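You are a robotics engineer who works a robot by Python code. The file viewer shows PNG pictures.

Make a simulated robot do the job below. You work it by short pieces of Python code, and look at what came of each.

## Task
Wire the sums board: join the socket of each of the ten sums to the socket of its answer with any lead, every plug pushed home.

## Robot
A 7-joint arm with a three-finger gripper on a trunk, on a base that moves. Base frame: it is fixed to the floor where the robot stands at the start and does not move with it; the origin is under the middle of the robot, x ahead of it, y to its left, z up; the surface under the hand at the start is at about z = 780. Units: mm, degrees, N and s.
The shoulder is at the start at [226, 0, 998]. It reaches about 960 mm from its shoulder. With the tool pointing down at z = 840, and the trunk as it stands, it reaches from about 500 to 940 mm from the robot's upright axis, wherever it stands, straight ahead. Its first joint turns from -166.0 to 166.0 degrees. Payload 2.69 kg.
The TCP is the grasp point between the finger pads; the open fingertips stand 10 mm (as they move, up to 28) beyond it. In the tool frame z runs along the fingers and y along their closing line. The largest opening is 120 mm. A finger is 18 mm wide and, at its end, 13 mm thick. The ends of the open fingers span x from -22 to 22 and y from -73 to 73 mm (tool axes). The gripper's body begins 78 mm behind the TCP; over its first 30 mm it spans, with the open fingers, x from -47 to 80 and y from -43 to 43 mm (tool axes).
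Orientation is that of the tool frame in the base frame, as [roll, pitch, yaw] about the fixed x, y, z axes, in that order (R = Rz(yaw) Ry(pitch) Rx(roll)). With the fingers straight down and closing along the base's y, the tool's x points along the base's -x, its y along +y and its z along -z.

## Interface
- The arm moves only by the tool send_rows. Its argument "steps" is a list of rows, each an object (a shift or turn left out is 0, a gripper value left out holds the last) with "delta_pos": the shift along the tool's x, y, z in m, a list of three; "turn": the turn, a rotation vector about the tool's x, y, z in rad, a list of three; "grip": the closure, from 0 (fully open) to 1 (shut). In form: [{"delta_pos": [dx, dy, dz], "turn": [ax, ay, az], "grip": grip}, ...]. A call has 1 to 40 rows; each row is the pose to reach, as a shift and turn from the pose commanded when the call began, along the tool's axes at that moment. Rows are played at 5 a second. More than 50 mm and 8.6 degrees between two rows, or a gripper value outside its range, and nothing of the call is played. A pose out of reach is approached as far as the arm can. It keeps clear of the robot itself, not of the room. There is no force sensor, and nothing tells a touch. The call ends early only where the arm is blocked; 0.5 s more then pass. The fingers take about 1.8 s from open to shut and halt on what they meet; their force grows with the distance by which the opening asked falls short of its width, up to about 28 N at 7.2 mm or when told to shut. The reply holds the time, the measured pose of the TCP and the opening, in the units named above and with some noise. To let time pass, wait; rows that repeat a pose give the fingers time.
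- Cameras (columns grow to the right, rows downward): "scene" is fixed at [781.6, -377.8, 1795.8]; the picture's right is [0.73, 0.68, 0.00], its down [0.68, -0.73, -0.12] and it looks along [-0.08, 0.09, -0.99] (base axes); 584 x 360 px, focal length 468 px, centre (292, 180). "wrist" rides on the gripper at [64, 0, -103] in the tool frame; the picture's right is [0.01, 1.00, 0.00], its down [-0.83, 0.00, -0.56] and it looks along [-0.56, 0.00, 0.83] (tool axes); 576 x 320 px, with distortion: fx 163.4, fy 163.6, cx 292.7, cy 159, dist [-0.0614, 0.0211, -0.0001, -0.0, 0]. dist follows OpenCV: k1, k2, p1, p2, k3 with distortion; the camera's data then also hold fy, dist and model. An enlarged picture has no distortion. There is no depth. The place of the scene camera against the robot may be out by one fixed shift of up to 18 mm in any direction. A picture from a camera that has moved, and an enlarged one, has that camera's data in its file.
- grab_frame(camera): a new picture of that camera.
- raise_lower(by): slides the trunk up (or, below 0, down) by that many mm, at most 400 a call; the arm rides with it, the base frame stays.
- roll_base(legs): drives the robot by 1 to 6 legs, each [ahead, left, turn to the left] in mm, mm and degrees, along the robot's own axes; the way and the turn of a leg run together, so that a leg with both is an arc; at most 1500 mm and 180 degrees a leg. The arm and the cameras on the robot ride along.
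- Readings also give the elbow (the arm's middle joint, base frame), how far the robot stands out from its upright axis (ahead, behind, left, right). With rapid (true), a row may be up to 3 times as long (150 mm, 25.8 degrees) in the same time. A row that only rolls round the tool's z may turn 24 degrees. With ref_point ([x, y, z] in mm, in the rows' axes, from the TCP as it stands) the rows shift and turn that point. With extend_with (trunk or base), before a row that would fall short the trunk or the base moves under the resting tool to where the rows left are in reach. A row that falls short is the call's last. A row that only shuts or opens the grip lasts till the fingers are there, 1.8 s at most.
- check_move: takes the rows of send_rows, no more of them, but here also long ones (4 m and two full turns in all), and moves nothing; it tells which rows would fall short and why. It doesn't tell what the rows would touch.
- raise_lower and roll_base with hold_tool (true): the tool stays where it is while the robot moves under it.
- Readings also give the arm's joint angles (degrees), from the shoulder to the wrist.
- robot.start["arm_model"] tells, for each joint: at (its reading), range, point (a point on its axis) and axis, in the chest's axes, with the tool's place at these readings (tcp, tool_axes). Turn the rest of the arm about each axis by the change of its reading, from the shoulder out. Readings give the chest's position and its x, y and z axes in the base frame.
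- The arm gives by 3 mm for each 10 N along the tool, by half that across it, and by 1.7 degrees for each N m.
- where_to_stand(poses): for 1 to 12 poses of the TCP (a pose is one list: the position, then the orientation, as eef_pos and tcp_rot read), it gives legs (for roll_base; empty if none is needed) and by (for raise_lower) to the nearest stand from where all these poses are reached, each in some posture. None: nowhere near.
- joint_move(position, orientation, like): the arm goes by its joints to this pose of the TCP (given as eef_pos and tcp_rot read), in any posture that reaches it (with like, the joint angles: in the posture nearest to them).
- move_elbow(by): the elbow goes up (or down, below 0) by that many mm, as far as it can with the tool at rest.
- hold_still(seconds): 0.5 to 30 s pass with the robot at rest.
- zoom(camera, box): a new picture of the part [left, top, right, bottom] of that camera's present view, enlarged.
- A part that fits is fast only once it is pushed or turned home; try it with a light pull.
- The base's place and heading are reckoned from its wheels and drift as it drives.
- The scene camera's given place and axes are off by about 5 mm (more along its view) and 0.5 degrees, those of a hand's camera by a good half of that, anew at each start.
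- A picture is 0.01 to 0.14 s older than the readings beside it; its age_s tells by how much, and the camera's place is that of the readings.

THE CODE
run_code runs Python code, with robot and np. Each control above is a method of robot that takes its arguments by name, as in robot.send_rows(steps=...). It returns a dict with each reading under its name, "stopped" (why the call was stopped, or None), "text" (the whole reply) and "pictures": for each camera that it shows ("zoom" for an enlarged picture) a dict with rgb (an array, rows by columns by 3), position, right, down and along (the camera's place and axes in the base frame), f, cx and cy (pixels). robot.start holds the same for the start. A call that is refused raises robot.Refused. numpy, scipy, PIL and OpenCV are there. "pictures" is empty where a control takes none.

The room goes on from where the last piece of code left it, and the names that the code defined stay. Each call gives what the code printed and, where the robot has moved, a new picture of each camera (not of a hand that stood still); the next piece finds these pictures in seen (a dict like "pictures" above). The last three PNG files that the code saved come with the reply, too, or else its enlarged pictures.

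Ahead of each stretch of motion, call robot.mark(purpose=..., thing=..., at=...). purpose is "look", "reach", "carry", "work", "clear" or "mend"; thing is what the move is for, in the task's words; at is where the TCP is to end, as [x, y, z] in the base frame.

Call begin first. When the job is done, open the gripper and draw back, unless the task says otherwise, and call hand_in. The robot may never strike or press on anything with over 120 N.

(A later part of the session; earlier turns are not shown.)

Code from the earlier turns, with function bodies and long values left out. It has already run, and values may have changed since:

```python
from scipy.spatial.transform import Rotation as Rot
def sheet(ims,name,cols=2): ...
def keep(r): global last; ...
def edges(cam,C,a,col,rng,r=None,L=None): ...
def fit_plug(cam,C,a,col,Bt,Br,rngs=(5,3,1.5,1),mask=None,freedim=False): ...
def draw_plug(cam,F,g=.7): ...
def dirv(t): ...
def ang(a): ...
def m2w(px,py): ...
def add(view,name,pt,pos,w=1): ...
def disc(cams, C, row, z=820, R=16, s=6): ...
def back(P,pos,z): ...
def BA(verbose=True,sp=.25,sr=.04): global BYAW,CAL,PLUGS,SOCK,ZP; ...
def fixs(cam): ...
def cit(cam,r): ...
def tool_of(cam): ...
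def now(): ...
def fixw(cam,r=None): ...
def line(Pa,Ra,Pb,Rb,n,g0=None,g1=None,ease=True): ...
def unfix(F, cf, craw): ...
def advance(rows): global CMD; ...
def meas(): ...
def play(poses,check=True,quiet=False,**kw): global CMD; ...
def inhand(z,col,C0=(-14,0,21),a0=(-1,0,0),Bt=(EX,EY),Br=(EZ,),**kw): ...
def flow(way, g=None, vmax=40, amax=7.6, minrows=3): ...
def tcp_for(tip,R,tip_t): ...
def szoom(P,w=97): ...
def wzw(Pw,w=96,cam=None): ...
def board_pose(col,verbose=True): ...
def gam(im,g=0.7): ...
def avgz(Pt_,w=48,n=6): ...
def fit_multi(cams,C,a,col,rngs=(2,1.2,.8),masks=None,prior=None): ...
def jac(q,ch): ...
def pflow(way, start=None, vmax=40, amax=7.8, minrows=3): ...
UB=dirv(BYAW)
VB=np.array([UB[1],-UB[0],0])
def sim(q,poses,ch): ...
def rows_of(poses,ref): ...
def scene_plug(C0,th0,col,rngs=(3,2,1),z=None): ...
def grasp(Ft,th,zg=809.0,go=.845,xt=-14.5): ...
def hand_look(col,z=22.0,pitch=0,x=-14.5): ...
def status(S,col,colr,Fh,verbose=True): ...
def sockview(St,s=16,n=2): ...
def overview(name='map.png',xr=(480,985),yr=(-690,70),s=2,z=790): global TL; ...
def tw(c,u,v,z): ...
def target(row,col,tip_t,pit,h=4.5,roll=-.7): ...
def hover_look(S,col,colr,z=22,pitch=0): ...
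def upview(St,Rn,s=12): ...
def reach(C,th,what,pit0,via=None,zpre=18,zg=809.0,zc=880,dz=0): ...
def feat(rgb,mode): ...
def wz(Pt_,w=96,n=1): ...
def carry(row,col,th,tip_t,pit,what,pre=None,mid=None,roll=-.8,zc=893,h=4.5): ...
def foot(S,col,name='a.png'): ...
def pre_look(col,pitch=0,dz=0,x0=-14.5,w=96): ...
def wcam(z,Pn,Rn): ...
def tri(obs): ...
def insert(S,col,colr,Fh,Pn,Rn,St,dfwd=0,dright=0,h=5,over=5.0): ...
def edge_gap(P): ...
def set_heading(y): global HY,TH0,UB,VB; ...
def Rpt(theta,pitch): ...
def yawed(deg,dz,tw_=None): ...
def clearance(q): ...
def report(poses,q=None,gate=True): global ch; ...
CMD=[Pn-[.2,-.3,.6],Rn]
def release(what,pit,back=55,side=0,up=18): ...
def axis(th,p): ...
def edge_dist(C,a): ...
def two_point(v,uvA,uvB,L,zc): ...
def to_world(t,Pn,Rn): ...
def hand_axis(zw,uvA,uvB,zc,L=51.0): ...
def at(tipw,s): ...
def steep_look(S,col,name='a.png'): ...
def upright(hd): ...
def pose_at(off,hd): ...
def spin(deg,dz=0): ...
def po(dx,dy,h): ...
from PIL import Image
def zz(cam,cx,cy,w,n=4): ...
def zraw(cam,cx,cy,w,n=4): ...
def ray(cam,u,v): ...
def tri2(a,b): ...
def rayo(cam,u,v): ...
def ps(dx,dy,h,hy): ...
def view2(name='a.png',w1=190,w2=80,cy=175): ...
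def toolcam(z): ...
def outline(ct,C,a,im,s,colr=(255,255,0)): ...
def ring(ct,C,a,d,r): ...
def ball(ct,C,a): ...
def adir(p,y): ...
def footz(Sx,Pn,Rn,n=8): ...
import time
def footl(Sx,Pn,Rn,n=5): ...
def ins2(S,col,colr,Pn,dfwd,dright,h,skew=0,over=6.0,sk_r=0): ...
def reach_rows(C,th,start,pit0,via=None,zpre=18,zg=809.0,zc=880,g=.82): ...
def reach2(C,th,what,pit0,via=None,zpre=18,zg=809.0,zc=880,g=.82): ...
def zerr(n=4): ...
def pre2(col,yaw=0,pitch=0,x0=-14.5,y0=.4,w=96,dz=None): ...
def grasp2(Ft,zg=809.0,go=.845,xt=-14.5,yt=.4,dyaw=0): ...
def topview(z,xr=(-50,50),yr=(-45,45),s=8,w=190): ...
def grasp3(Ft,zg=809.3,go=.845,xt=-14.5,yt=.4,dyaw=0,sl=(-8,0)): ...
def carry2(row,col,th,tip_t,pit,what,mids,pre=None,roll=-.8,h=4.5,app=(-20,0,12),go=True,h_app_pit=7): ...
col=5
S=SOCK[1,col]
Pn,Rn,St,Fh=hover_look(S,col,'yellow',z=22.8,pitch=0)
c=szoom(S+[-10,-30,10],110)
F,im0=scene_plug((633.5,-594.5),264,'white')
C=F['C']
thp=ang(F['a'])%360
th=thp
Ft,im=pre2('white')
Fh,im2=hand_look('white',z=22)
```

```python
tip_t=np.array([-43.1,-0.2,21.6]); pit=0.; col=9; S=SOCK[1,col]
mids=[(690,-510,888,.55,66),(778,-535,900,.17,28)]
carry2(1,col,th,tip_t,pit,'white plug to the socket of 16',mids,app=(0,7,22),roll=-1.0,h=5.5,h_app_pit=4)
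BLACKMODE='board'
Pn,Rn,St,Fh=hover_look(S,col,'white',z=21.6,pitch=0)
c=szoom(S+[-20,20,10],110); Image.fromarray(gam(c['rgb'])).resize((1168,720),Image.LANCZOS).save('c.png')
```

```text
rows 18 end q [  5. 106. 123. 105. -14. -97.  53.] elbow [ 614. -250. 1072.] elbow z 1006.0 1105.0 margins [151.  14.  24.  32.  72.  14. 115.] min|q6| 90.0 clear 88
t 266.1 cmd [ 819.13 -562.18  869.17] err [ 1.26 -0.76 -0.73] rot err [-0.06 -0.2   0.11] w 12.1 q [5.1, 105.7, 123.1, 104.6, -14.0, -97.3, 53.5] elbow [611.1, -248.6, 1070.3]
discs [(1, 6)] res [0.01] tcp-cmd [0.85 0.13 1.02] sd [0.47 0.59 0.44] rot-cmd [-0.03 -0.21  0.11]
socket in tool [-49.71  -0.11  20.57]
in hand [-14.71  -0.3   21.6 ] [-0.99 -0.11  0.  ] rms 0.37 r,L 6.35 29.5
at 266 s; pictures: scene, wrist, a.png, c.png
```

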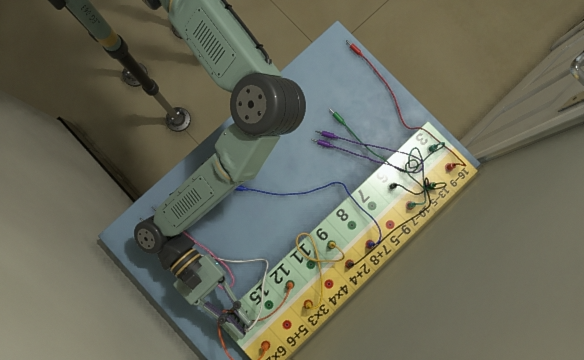

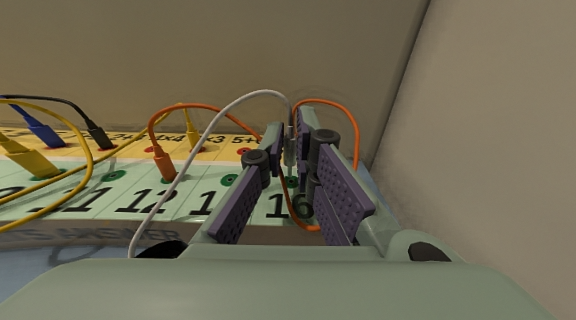

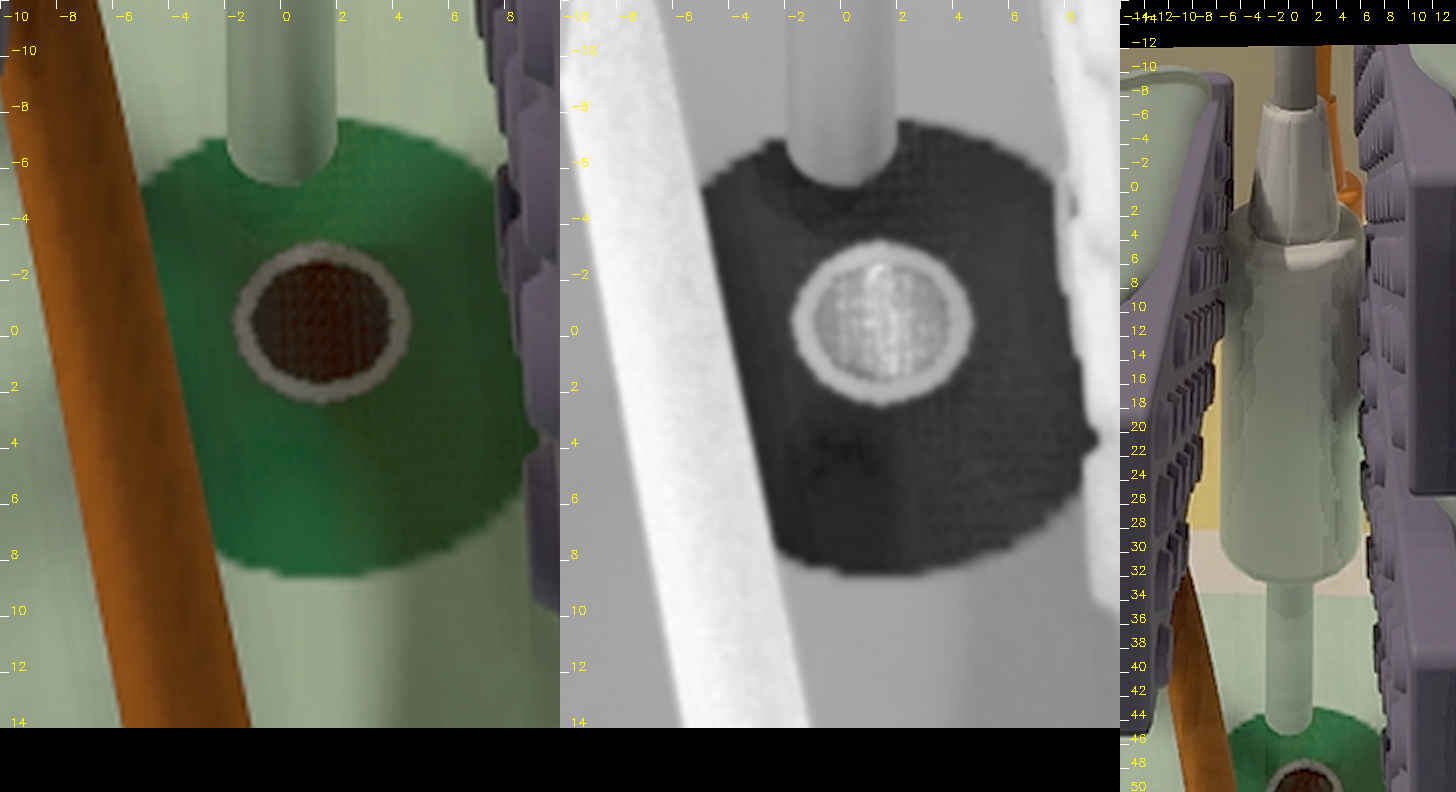

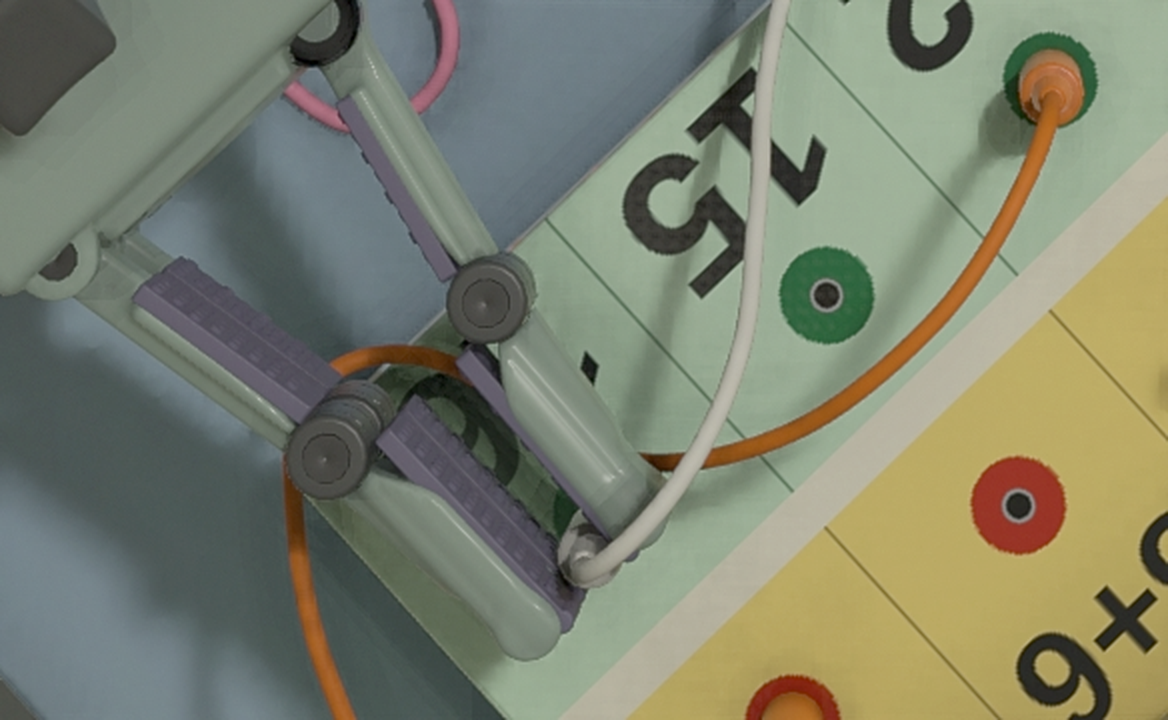

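```python
print(ins2(S,col,'white',Pn,-.75,1.45,5.3,skew=0))
```

```text
entry lag 0.86 socket in tool [-39.28  -0.05  21.21]
no discs
press lag -1.02 socket in tool [-22.28  -1.29  22.35]
no discs
pull lag -1.02 socket in tool [-22.65  -1.29  22.35] t 269.2 elbow [612.8, -260.9, 1054.1]
True
at 269 s; pictures: scene, wrist, a.png
```

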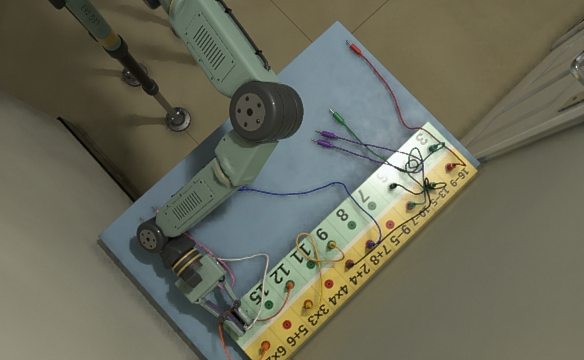

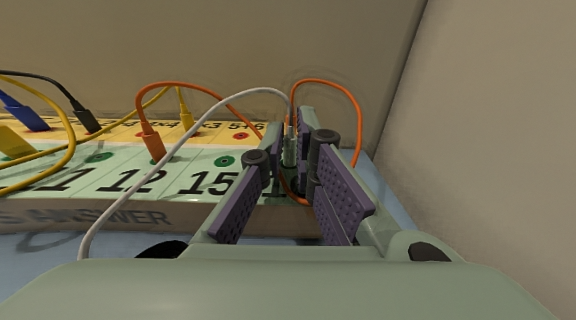

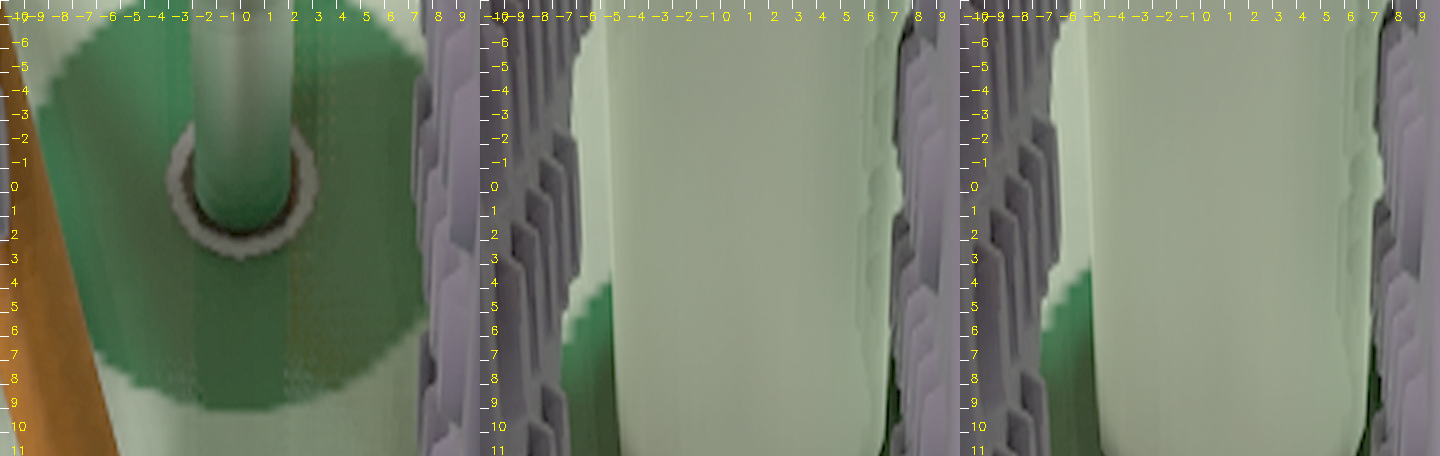

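```python
_bp=board_pose
def board_pose(col,verbose=True):
    Pn,Rn,obs=_bp(col,verbose)
    if len(obs)==0:
        T=[tool_of(robot.grab_frame(camera='wrist')['pictures']['wrist']) for i in range(4)]
        Pn=np.mean([t[0] for t in T],0)+[0,1.5,.6]; Rn=Rot.from_matrix([t[1] for t in T]).mean().as_matrix()
    return Pn,Rn,obs
Pn,Rn,obs=board_pose(col); print(Pn-CMD[0],Rn.T@(S-Pn)); ims=[footl(S,Pn,Rn)]
Pp=CMD[0].copy(); Pp[2]=Pn[2]-.6+1.4
play(line(CMD[0],CMD[1],Pp,CMD[1],2,1,1))
Pn,Rn,obs=board_pose(col); print(Pn-CMD[0],Rn.T@(S-Pn)); ims.append(footl(S,Pn,Rn)); sheet(ims,'a.png',2)
```

```text
no discs
[ 0.03 -0.02  4.1 ] [-27.06  -1.36  21.94]
t 269.8 cmd [ 818.29 -563.59  848.15] err [ 0.48 -0.4  -0.91] rot err [-0.09 -0.36  0.04] w 12.1 q [6.3, 103.6, 125.0, 103.2, -12.7, -97.7, 52.0] elbow [615.0, -258.8, 1056.4]
no discs
[-0.25  0.02 -0.97] [-26.73  -1.38  22.43]
at 270 s; pictures: scene, wrist, a.png
```

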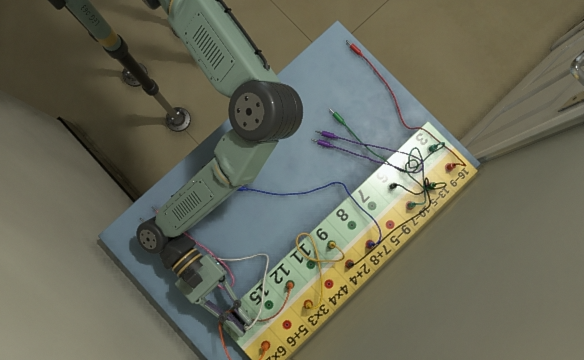

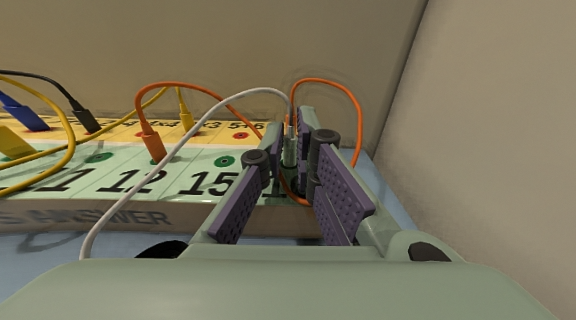

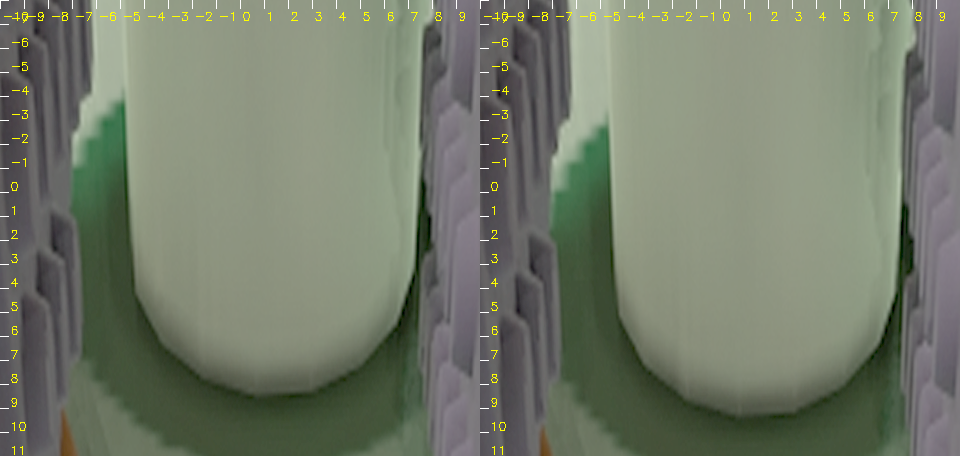

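```python
Image.fromarray(footl(S-UB*3.2+VB*1.4,Pn,Rn,8)).resize((960,912)).save('a.png'); overview()
```

```text
at 270 s; pictures: a.png, map.png
```

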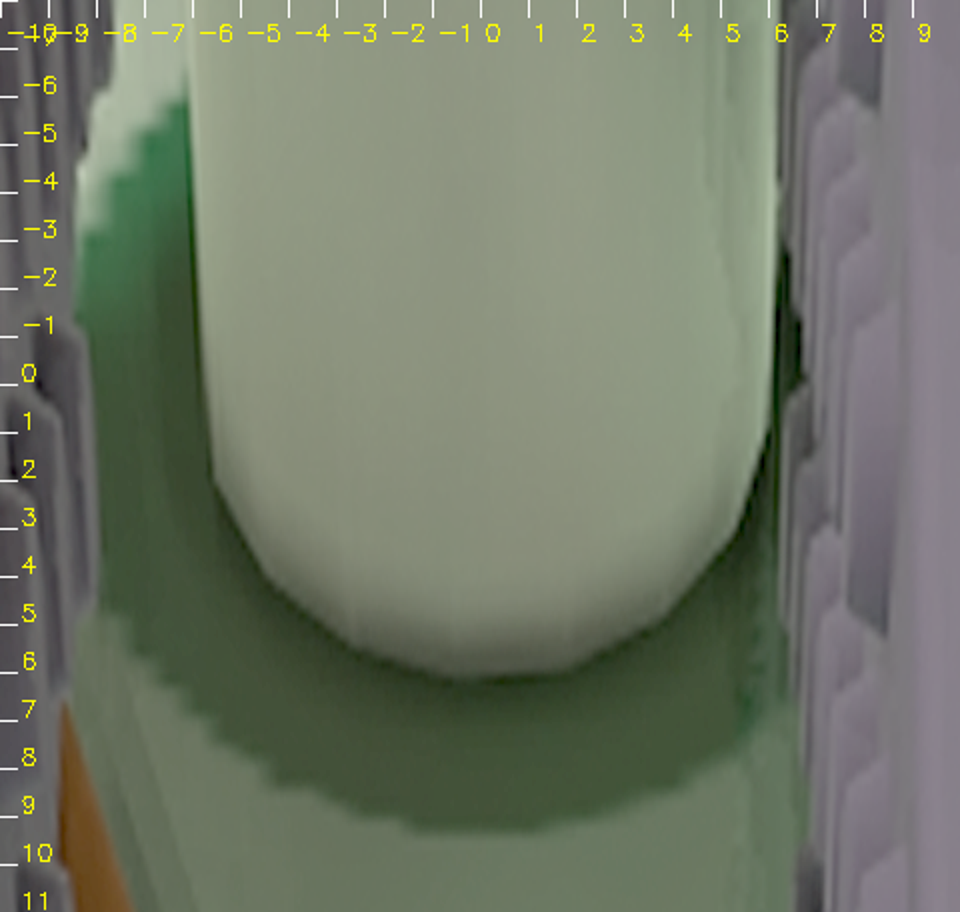

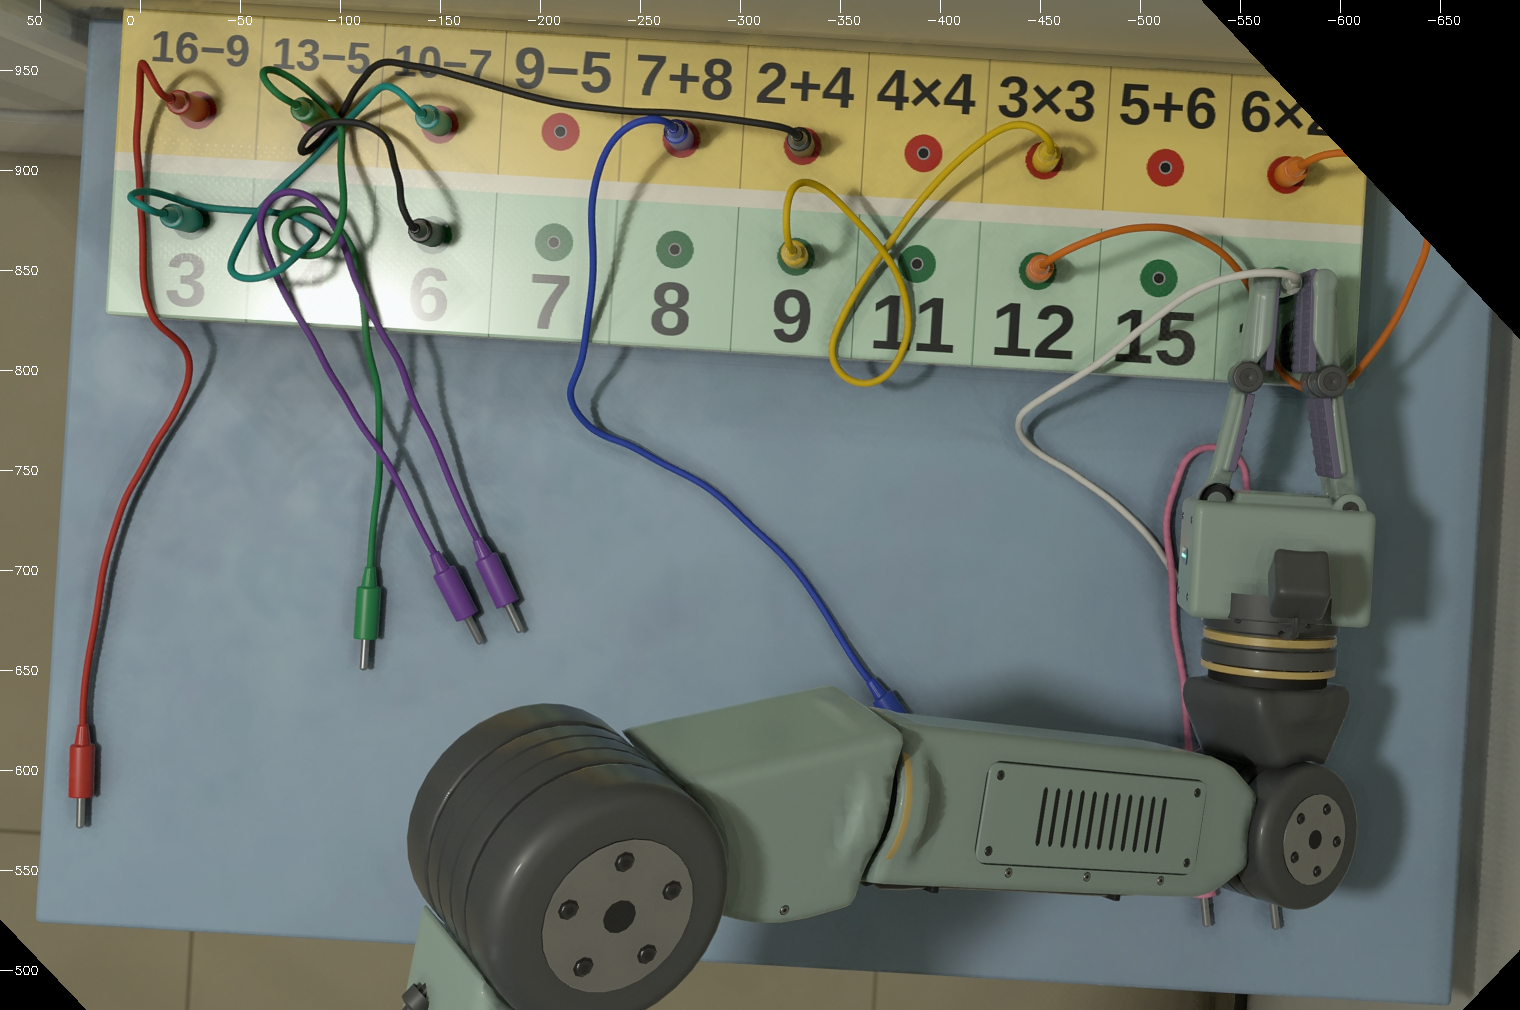

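```python
release('white plug in 16',0,back=45,up=24)
th=185.; reach2((549,-531),th,'left pink plug',6)
Ft,im=pre2('pink'); sheet([im,topview(Ft['C'][2]+3)],'a.png',2)
```

```text
rows 5 end q [   4.  108.  118.  112.  -21. -100.   56.] elbow [ 611. -246. 1085.] elbow z 1058.0 1085.0 margins [158.  16.  22.  35. 143.  13. 116.] min|q6| 98.0 clear 66
t 271.6 cmd [ 773.37 -560.92  872.15] err [ 0.11 -2.1   0.77] rot err [ 0.22 -0.11  0.09] w 21.7 q [4.2, 107.0, 118.0, 111.9, -21.0, -100.7, 56.4] elbow [612.8, -247.4, 1081.0]
rows 13 end q [ -8.  94.  82. 113. -97. -96.  69.] elbow [ 626. -176. 1021.] elbow z 1021.0 1102.0 margins [156.  15.  33.  30.  67.  15.  93.] min|q6| 93.0 clear 137
t 274.6 cmd [ 563.44 -529.74  827.  ] err [ 1.85 -1.14 -0.3 ] rot err [ 0.15 -0.07  0.01] w 21.7 q [-7.7, 94.2, 82.5, 112.6, -96.8, -95.4, 69.5] elbow [624.3, -177.3, 1025.3]
err [ 2.35 -1.52  0.11] in tool [-16.12   0.34  39.9 ] yaw -0.7 rms 0.15 r,L 6.0 25.65
at 275 s; pictures: scene, wrist, a.png
```

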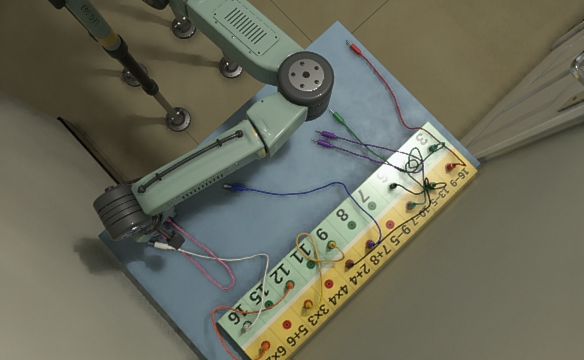

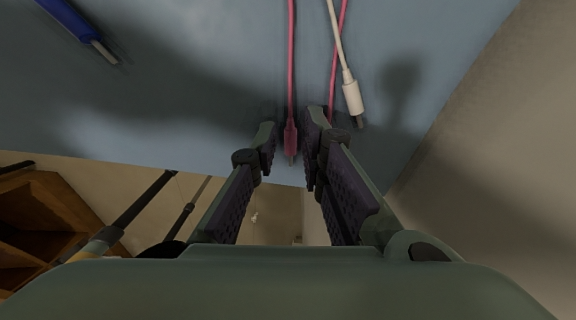

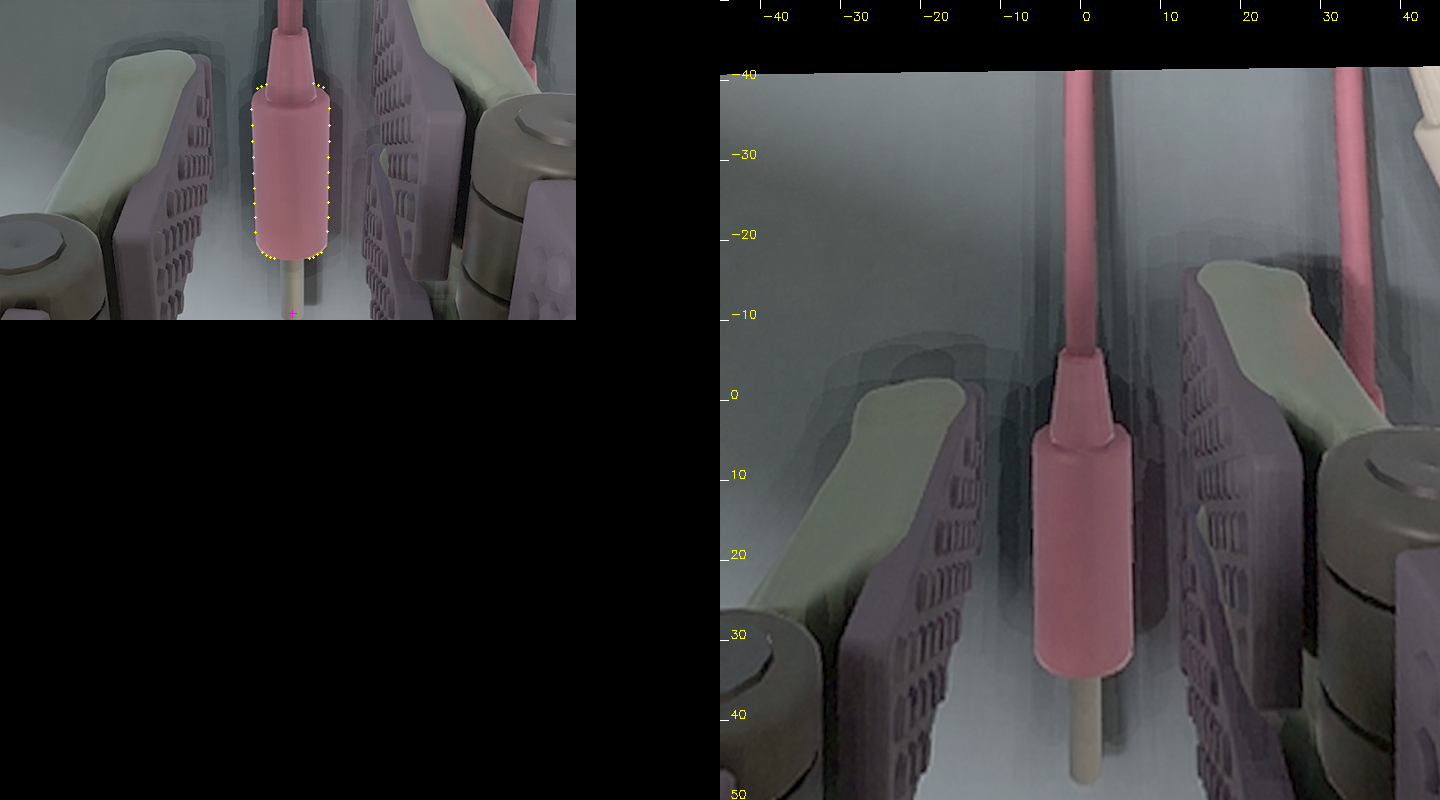

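```python
grasp2(Ft,809.2,xt=-14.4,yt=.4)
Fh,im2=hand_look('pink',z=22); sheet([im2],'a.png')
```

```text
t 276.7 cmd [ 561.72 -529.82  809.2 ] err [ 1.96 -1.01 -0.17] rot err [ 0.28 -0.1   0.05] w 11.7 q [-7.9, 93.5, 84.6, 113.2, -95.4, -93.7, 69.4] elbow [627.8, -175.7, 1019.4]
in hand [-14.2    0.42  22.  ] [-1.   -0.01  0.  ] rms 0.28 r,L 5.83 25.48
at 277 s; pictures: scene, wrist, a.png
```

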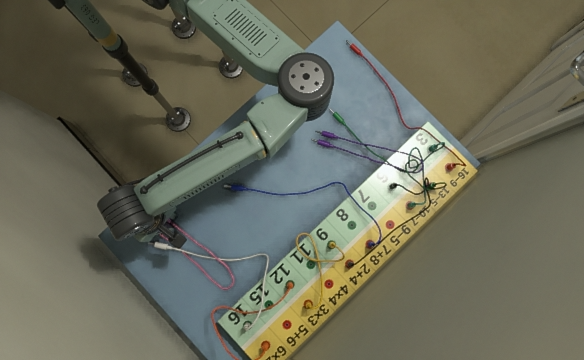

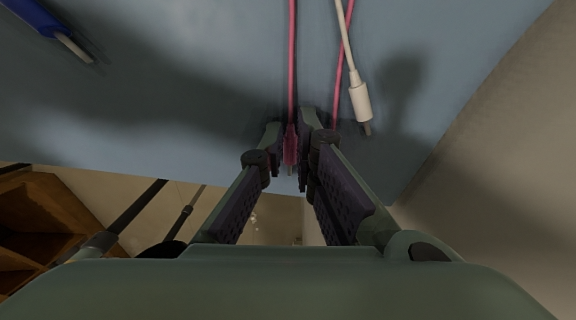

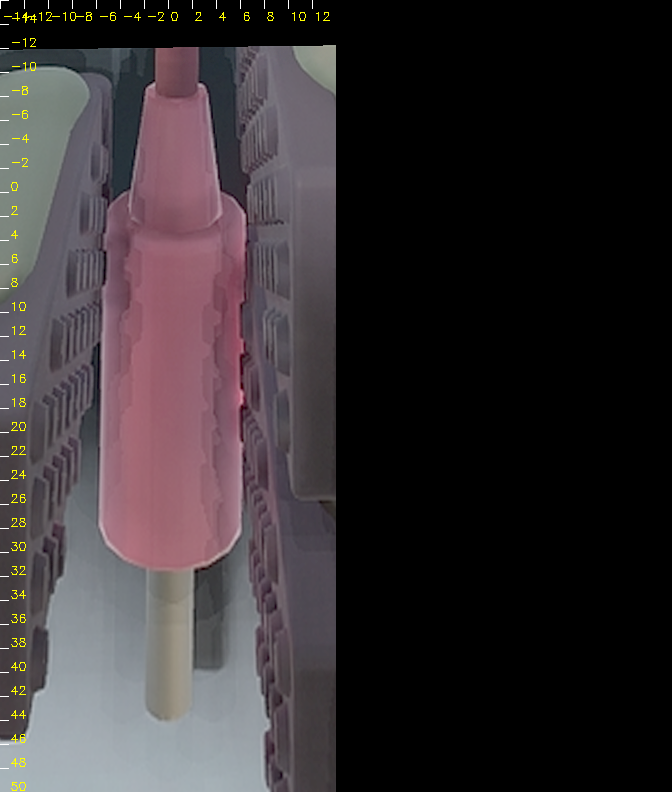

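```python
tip_t=np.array([-42.2,0.,22.0]); pit=0.; col=8; S=SOCK[0,col]
mids=[(675,-488,895,.5,62),(795,-486,922,.15,25)]
carry2(0,col,th,tip_t,pit,'pink plug to the socket of 5+6',mids,app=(-7,-3,46),roll=-.8,h=5,h_app_pit=5)
Pn,Rn,St,Fh=hover_look(S,col,'pink',z=22,pitch=0)
```

```text
rows 15 end q [ -7. 101. 118. 104.  -4. -90.  60.] elbow [ 622. -176. 1042.] elbow z 1029.0 1112.0 margins [146.  14.  29.  27.  67.  18.  93.] min|q6| 86.0 clear 86
t 280.2 cmd [ 875.79 -506.66  867.77] err [ 0.47 -0.28  0.81] rot err [-0.04 -0.13  0.25] w 11.7 q [-8.3, 98.0, 115.5, 104.0, -2.0, -90.1, 62.5] elbow [622.7, -167.7, 1030.7]
discs [(0, 6), (1, 6), (1, 8)] res [0.06 0.07 0.01] tcp-cmd [0.89 1.28 0.63] sd [0.15 0.15 0.17] rot-cmd [-0.02 -0.1   0.24]
socket in tool [-47.89   1.33  21.09]
in hand [-14.21   0.37  22.  ] [-1.   -0.02  0.  ] rms 0.3 r,L 5.87 25.19
at 280 s; pictures: scene, wrist, a.png
```

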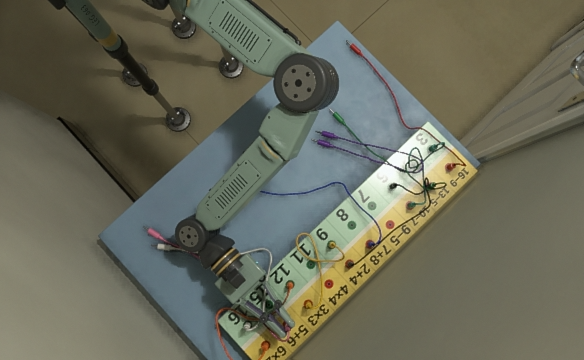

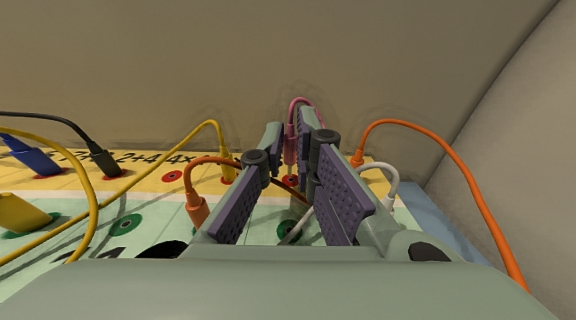

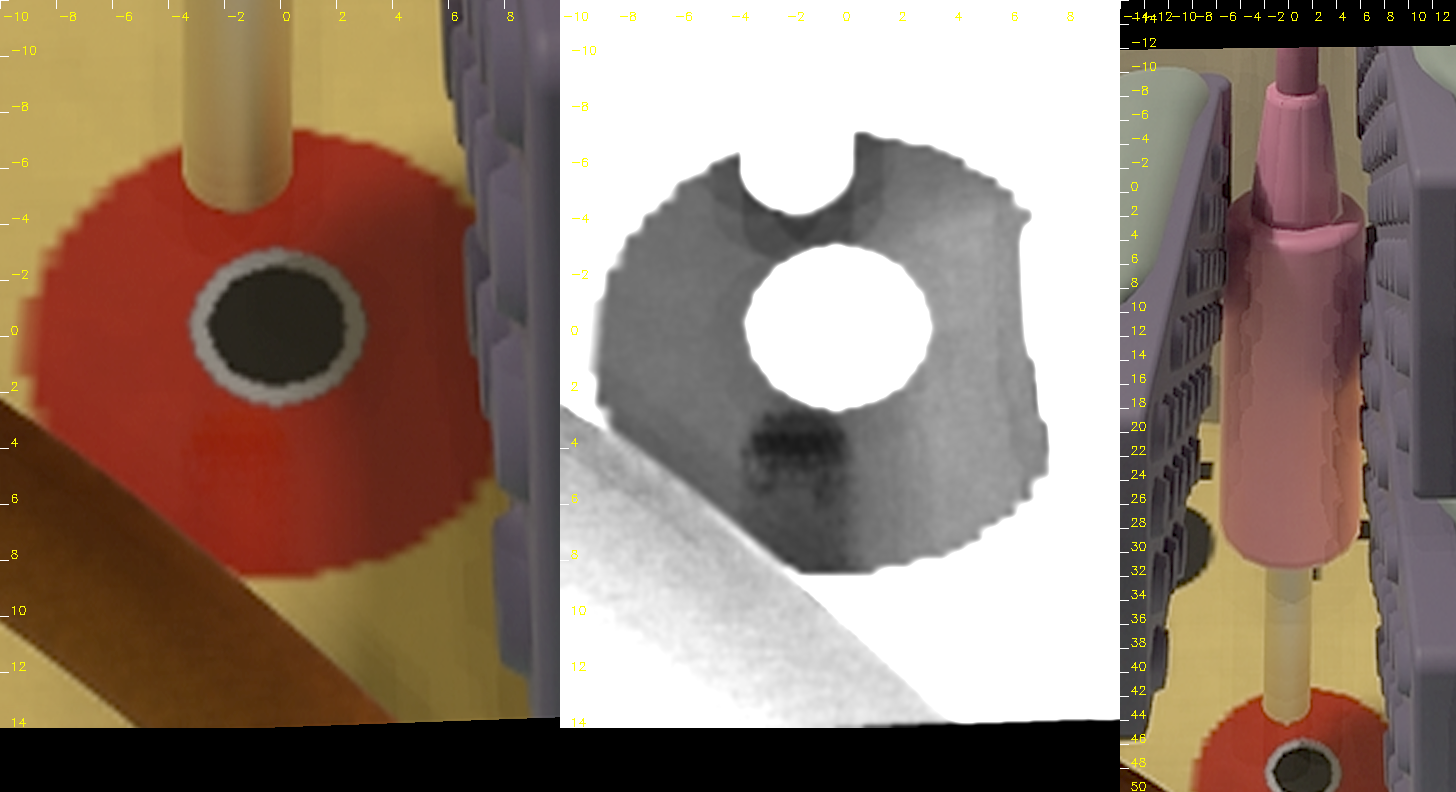

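```python
print(ins2(S,col,'pink',Pn,-.75,1.5,4.7,skew=0)); overview(xr=(500,940),yr=(-690,-300),s=3)
```

```text
entry lag 4.53 socket in tool [-41.89  -0.25  21.46]
NOT ENTERED?
False
at 282 s; pictures: scene, wrist, a.png, map.png
```

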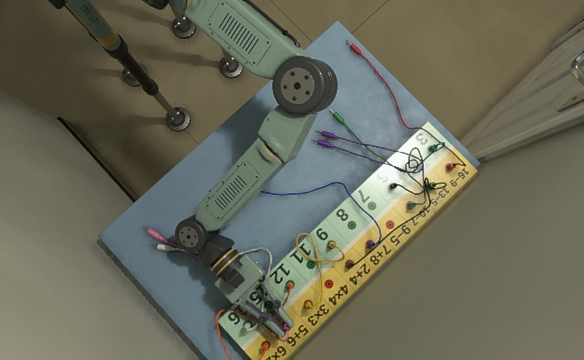

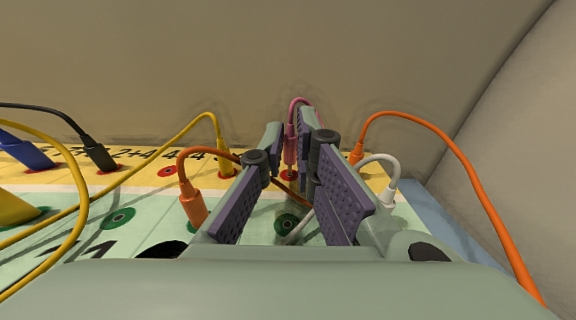

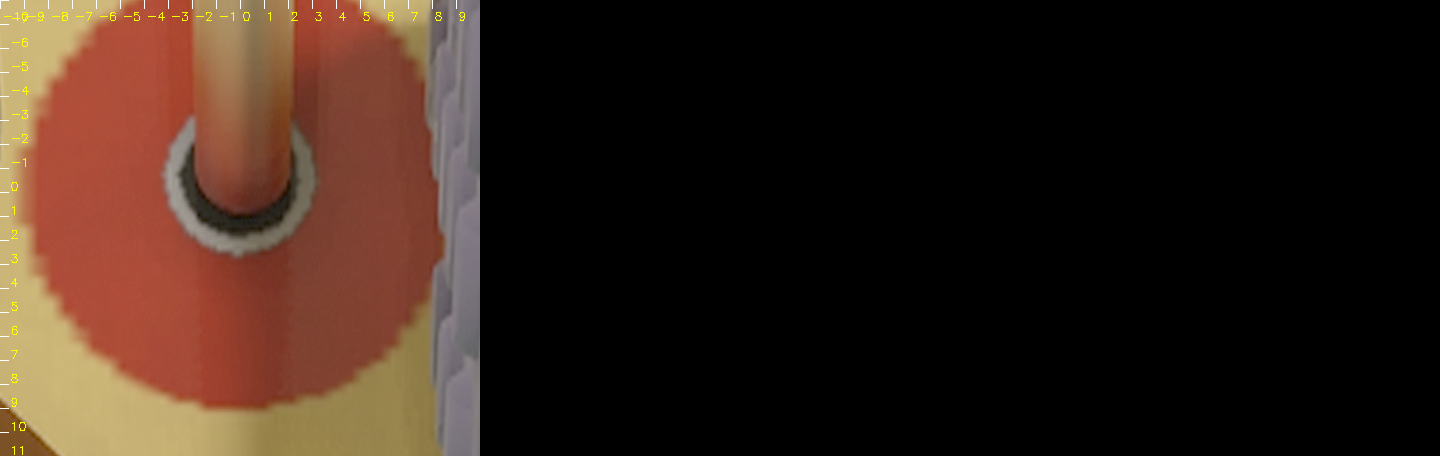

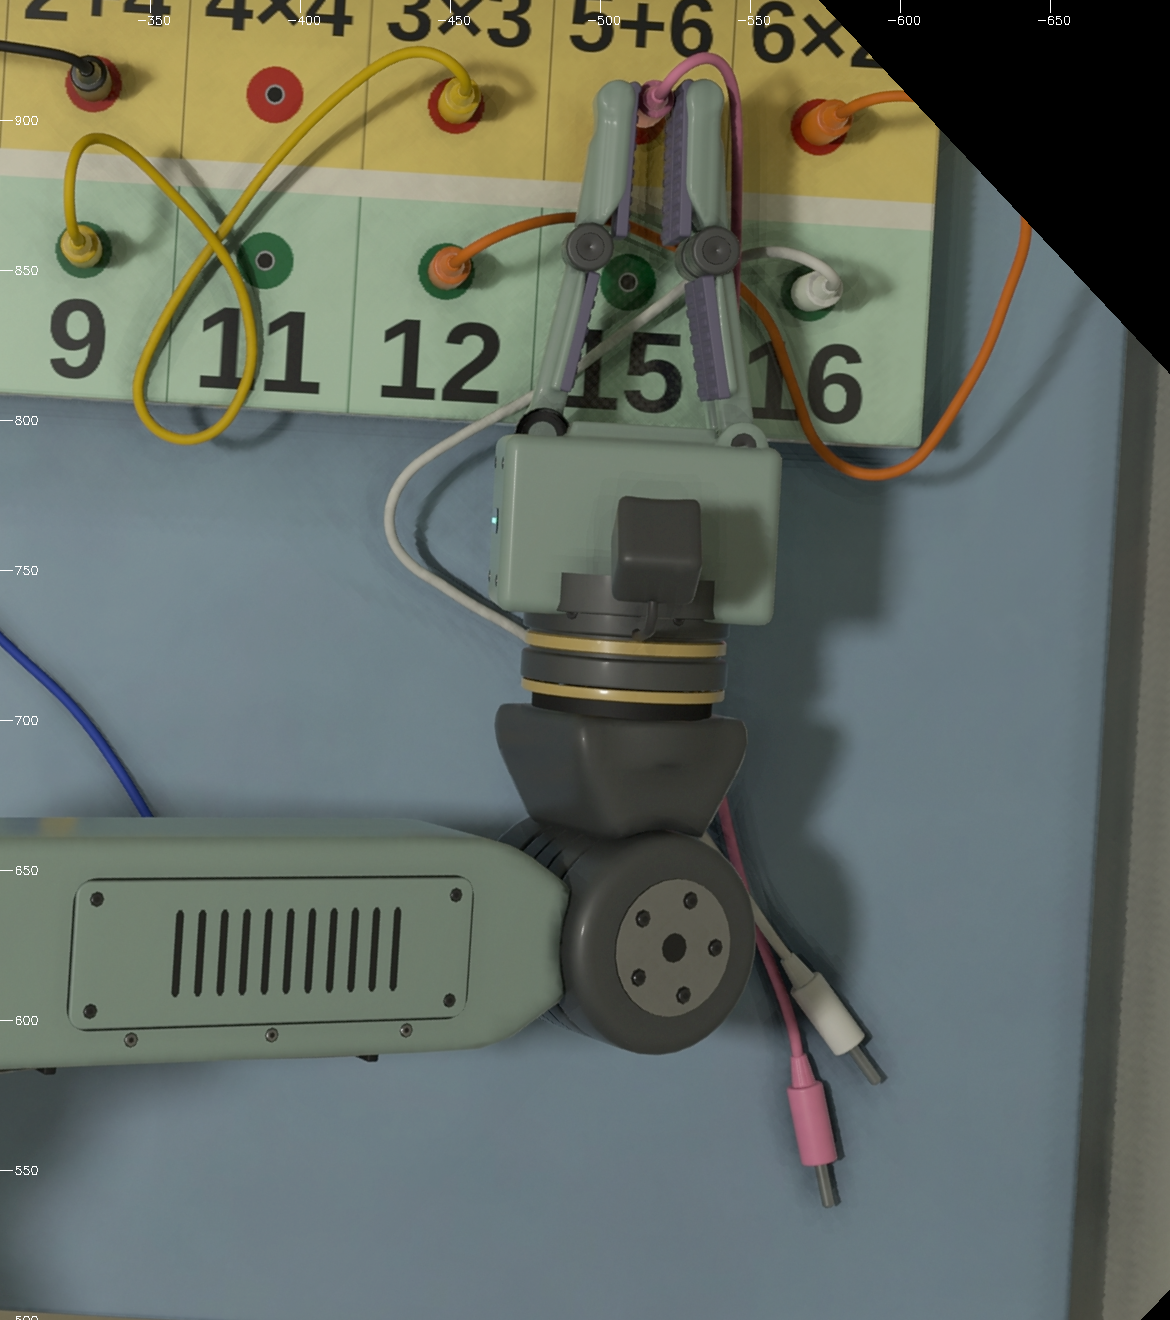

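```python
Pn2,Rn2,St2,Fh2=hover_look(S,col,'pink',z=22,pitch=0)
print(last['joint angles'],last['elbow'],clearance(last['joint angles']))
```

```text
discs [(0, 8), (1, 6), (1, 8)] res [0.04 0.04 0.04] tcp-cmd [0.89 1.15 5.15] sd [0.14 0.16 0.16] rot-cmd [-0.12 -0.63  0.28]
socket in tool [-41.89  -0.25  21.47]
in hand [-14.05   0.33  22.  ] [-1.   -0.02  0.  ] rms 0.28 r,L 5.92 25.01
[-7.8, 97.1, 116.2, 103.2, -0.9, -90.5, 62.1] [627.0, -173.6, 1022.6] 77.44667504735264
at 282 s; pictures: a.png
```

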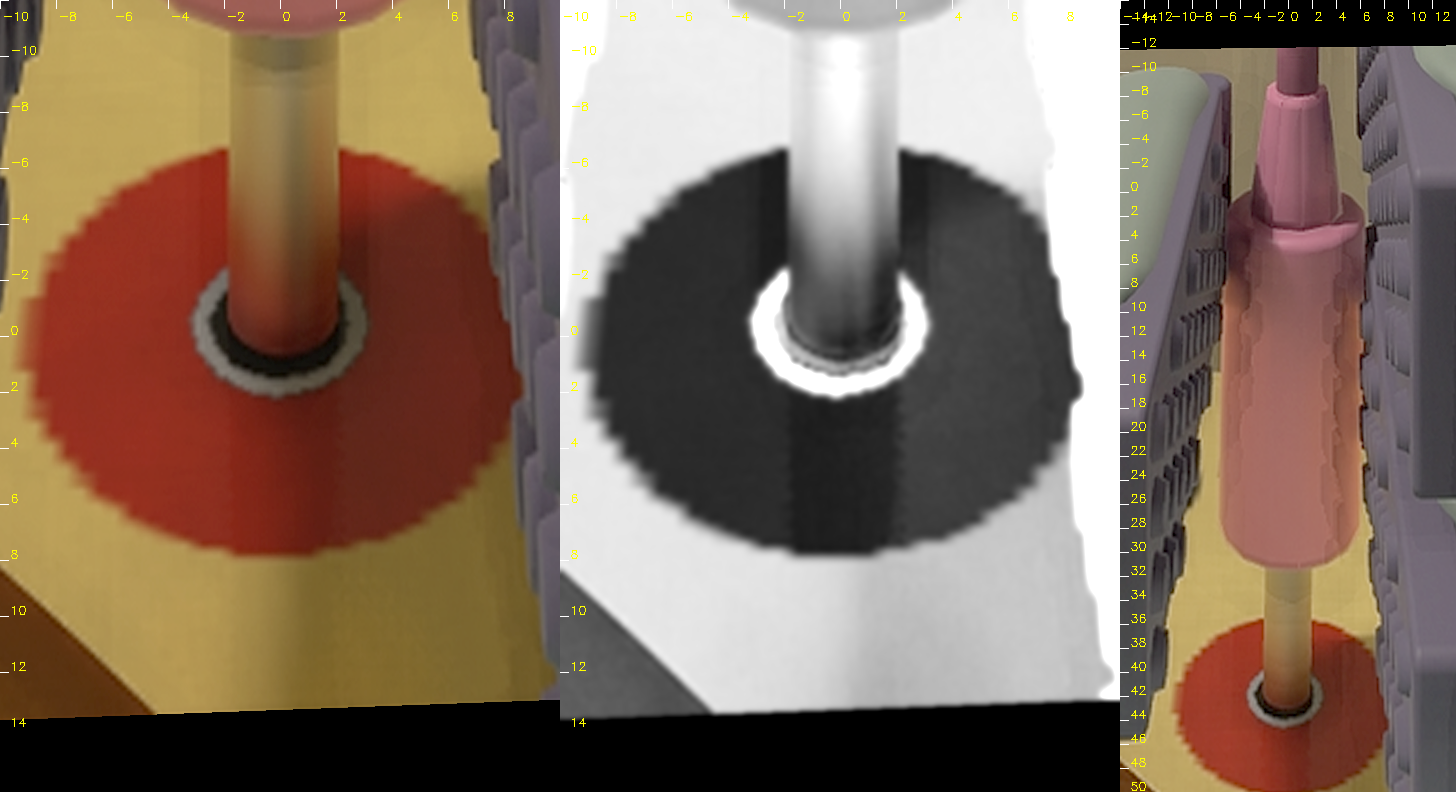

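```python
Pa,Ra=CMD[0].copy(),CMD[1].copy()
robot.mark(purpose='mend',thing='pink plug: centre the pin on the hole',at=(Pa+[0,0,6]-UB*.8).tolist())
play([(Pa+[0,0,4],Ra,1),(Pa+[0,0,6]-UB*.5,Ra,1),(Pa+[0,0,6]-UB*.8,Ra,1)],quiet=True); time.sleep(.4)
Pn,Rn,obs=board_pose(col); St=Rn.T@(S-Pn); print(St)
df=St[2]-22.15; dr=St[1]+.1; print(df,dr)
print(ins2(S,col,'pink',Pn,df if abs(df)>.15 else 0,dr if abs(dr)>.15 else 0,-St[0]-41.9,skew=0))
```

```text
discs [(0, 4), (0, 8), (1, 6), (1, 8)] res [0.02 0.02 0.03 0.03] tcp-cmd [1.93 0.77 0.64] sd [0.14 0.11 0.15] rot-cmd [-0.09  0.01  0.19]
[-43.13  -0.63  21.67]
-0.47653836098329094 -0.5296939756182637
entry lag 2.41 socket in tool [-38.55  -0.19  22.22]
press lag 6.36 socket in tool [-27.59  -0.08  22.23]
pull lag -0.83 socket in tool [-27.85  -0.1   22.39] t 286.3 elbow [625.4, -175.3, 1015.9]
True
at 286 s; pictures: scene, wrist, a.png
```

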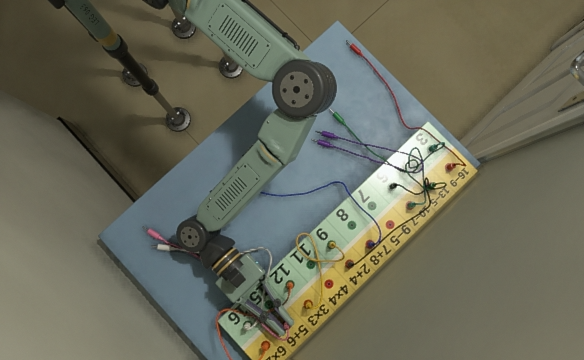

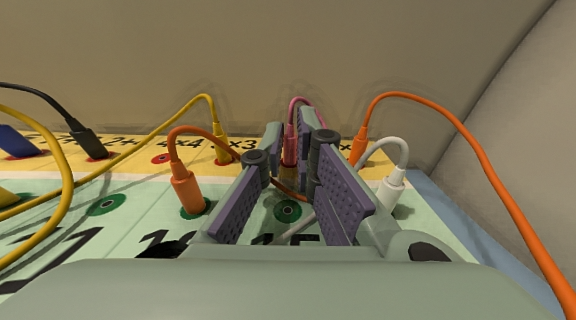

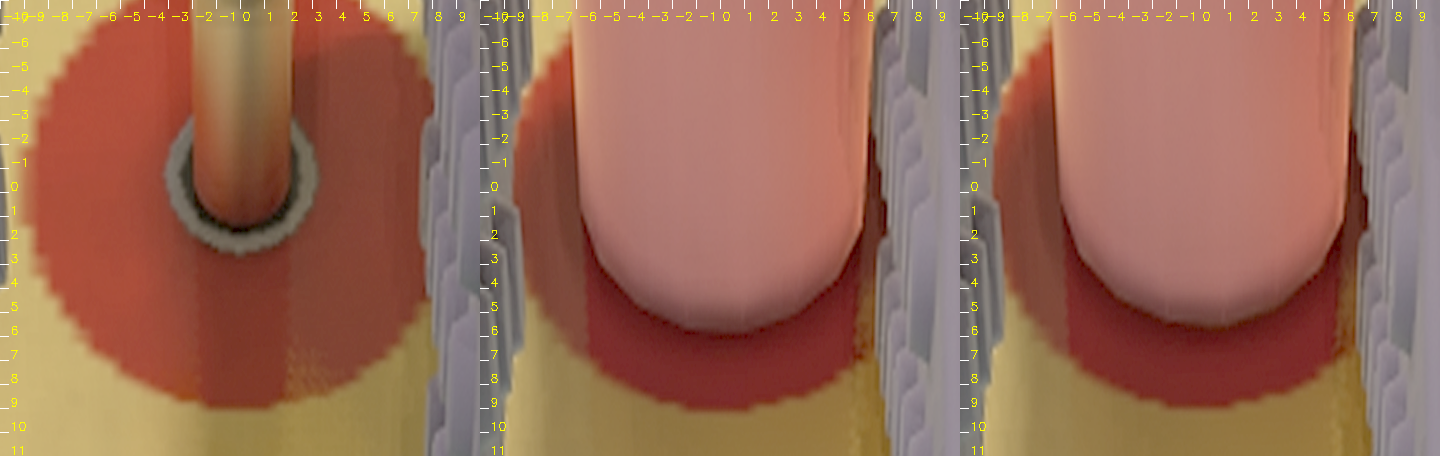

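```python
BLACKMODE='table'
F,im0=scene_plug((602.7,-576),216.5,'white'); C=F['C']; thp=ang(F['a'])%360; th=thp
assert np.linalg.norm(C[:2]-[602.7,-576])<6 and abs(th-216.5)<7
release('pink plug in 5+6',0,back=50,up=34)
reach2(C,th,'second white plug',6,zc=900)
Ft,im=pre2('white'); sheet([np.vstack([np.pad(im0,((0,0),(0,176),(0,0))),im]),topview(Ft['C'][2]+3)],'a.png',2)
```

```text
scene fit [ 602.38 -576.    787.71] 216.1 rms 0.1
rows 5 end q [-10. 100. 111. 114. -10. -95.  66.] elbow [ 621. -159. 1048.] elbow z 1018.0 1048.0 margins [154.  24.  29.  33. 154.  20. 106.] min|q6| 90.0 clear 66
t 288.9 cmd [ 823.8  -504.55  882.6 ] err [ 0.59 -1.03 -0.48] rot err [-0.29 -0.13 -0.  ] w 21.8 q [-10.4, 99.8, 110.6, 113.9, -9.5, -95.1, 66.3] elbow [622.8, -157.6, 1043.0]
rows 14 end q [  -1.   83.   74.   99.  -86. -106.   47.] elbow [ 623. -220.  964.] elbow z 964.0 1056.0 margins [151.  23.  40.  30.  78.   7.  94.] min|q6| 95.0 clear 148
t 292.0 cmd [ 614.1  -567.46  827.  ] err [ 1.22 -1.43 -0.51] rot err [ 0.06 -0.2   0.23] w 21.8 q [-2.6, 94.1, 83.4, 99.4, -95.0, -95.9, 46.5] elbow [624.7, -210.1, 1022.9]
err [ 1.64 -1.82 -1.22] in tool [-16.54  -0.27  38.57] yaw 0.2 rms 0.22 r,L 6.0 25.36
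at 292 s; pictures: scene, wrist, a.png
```

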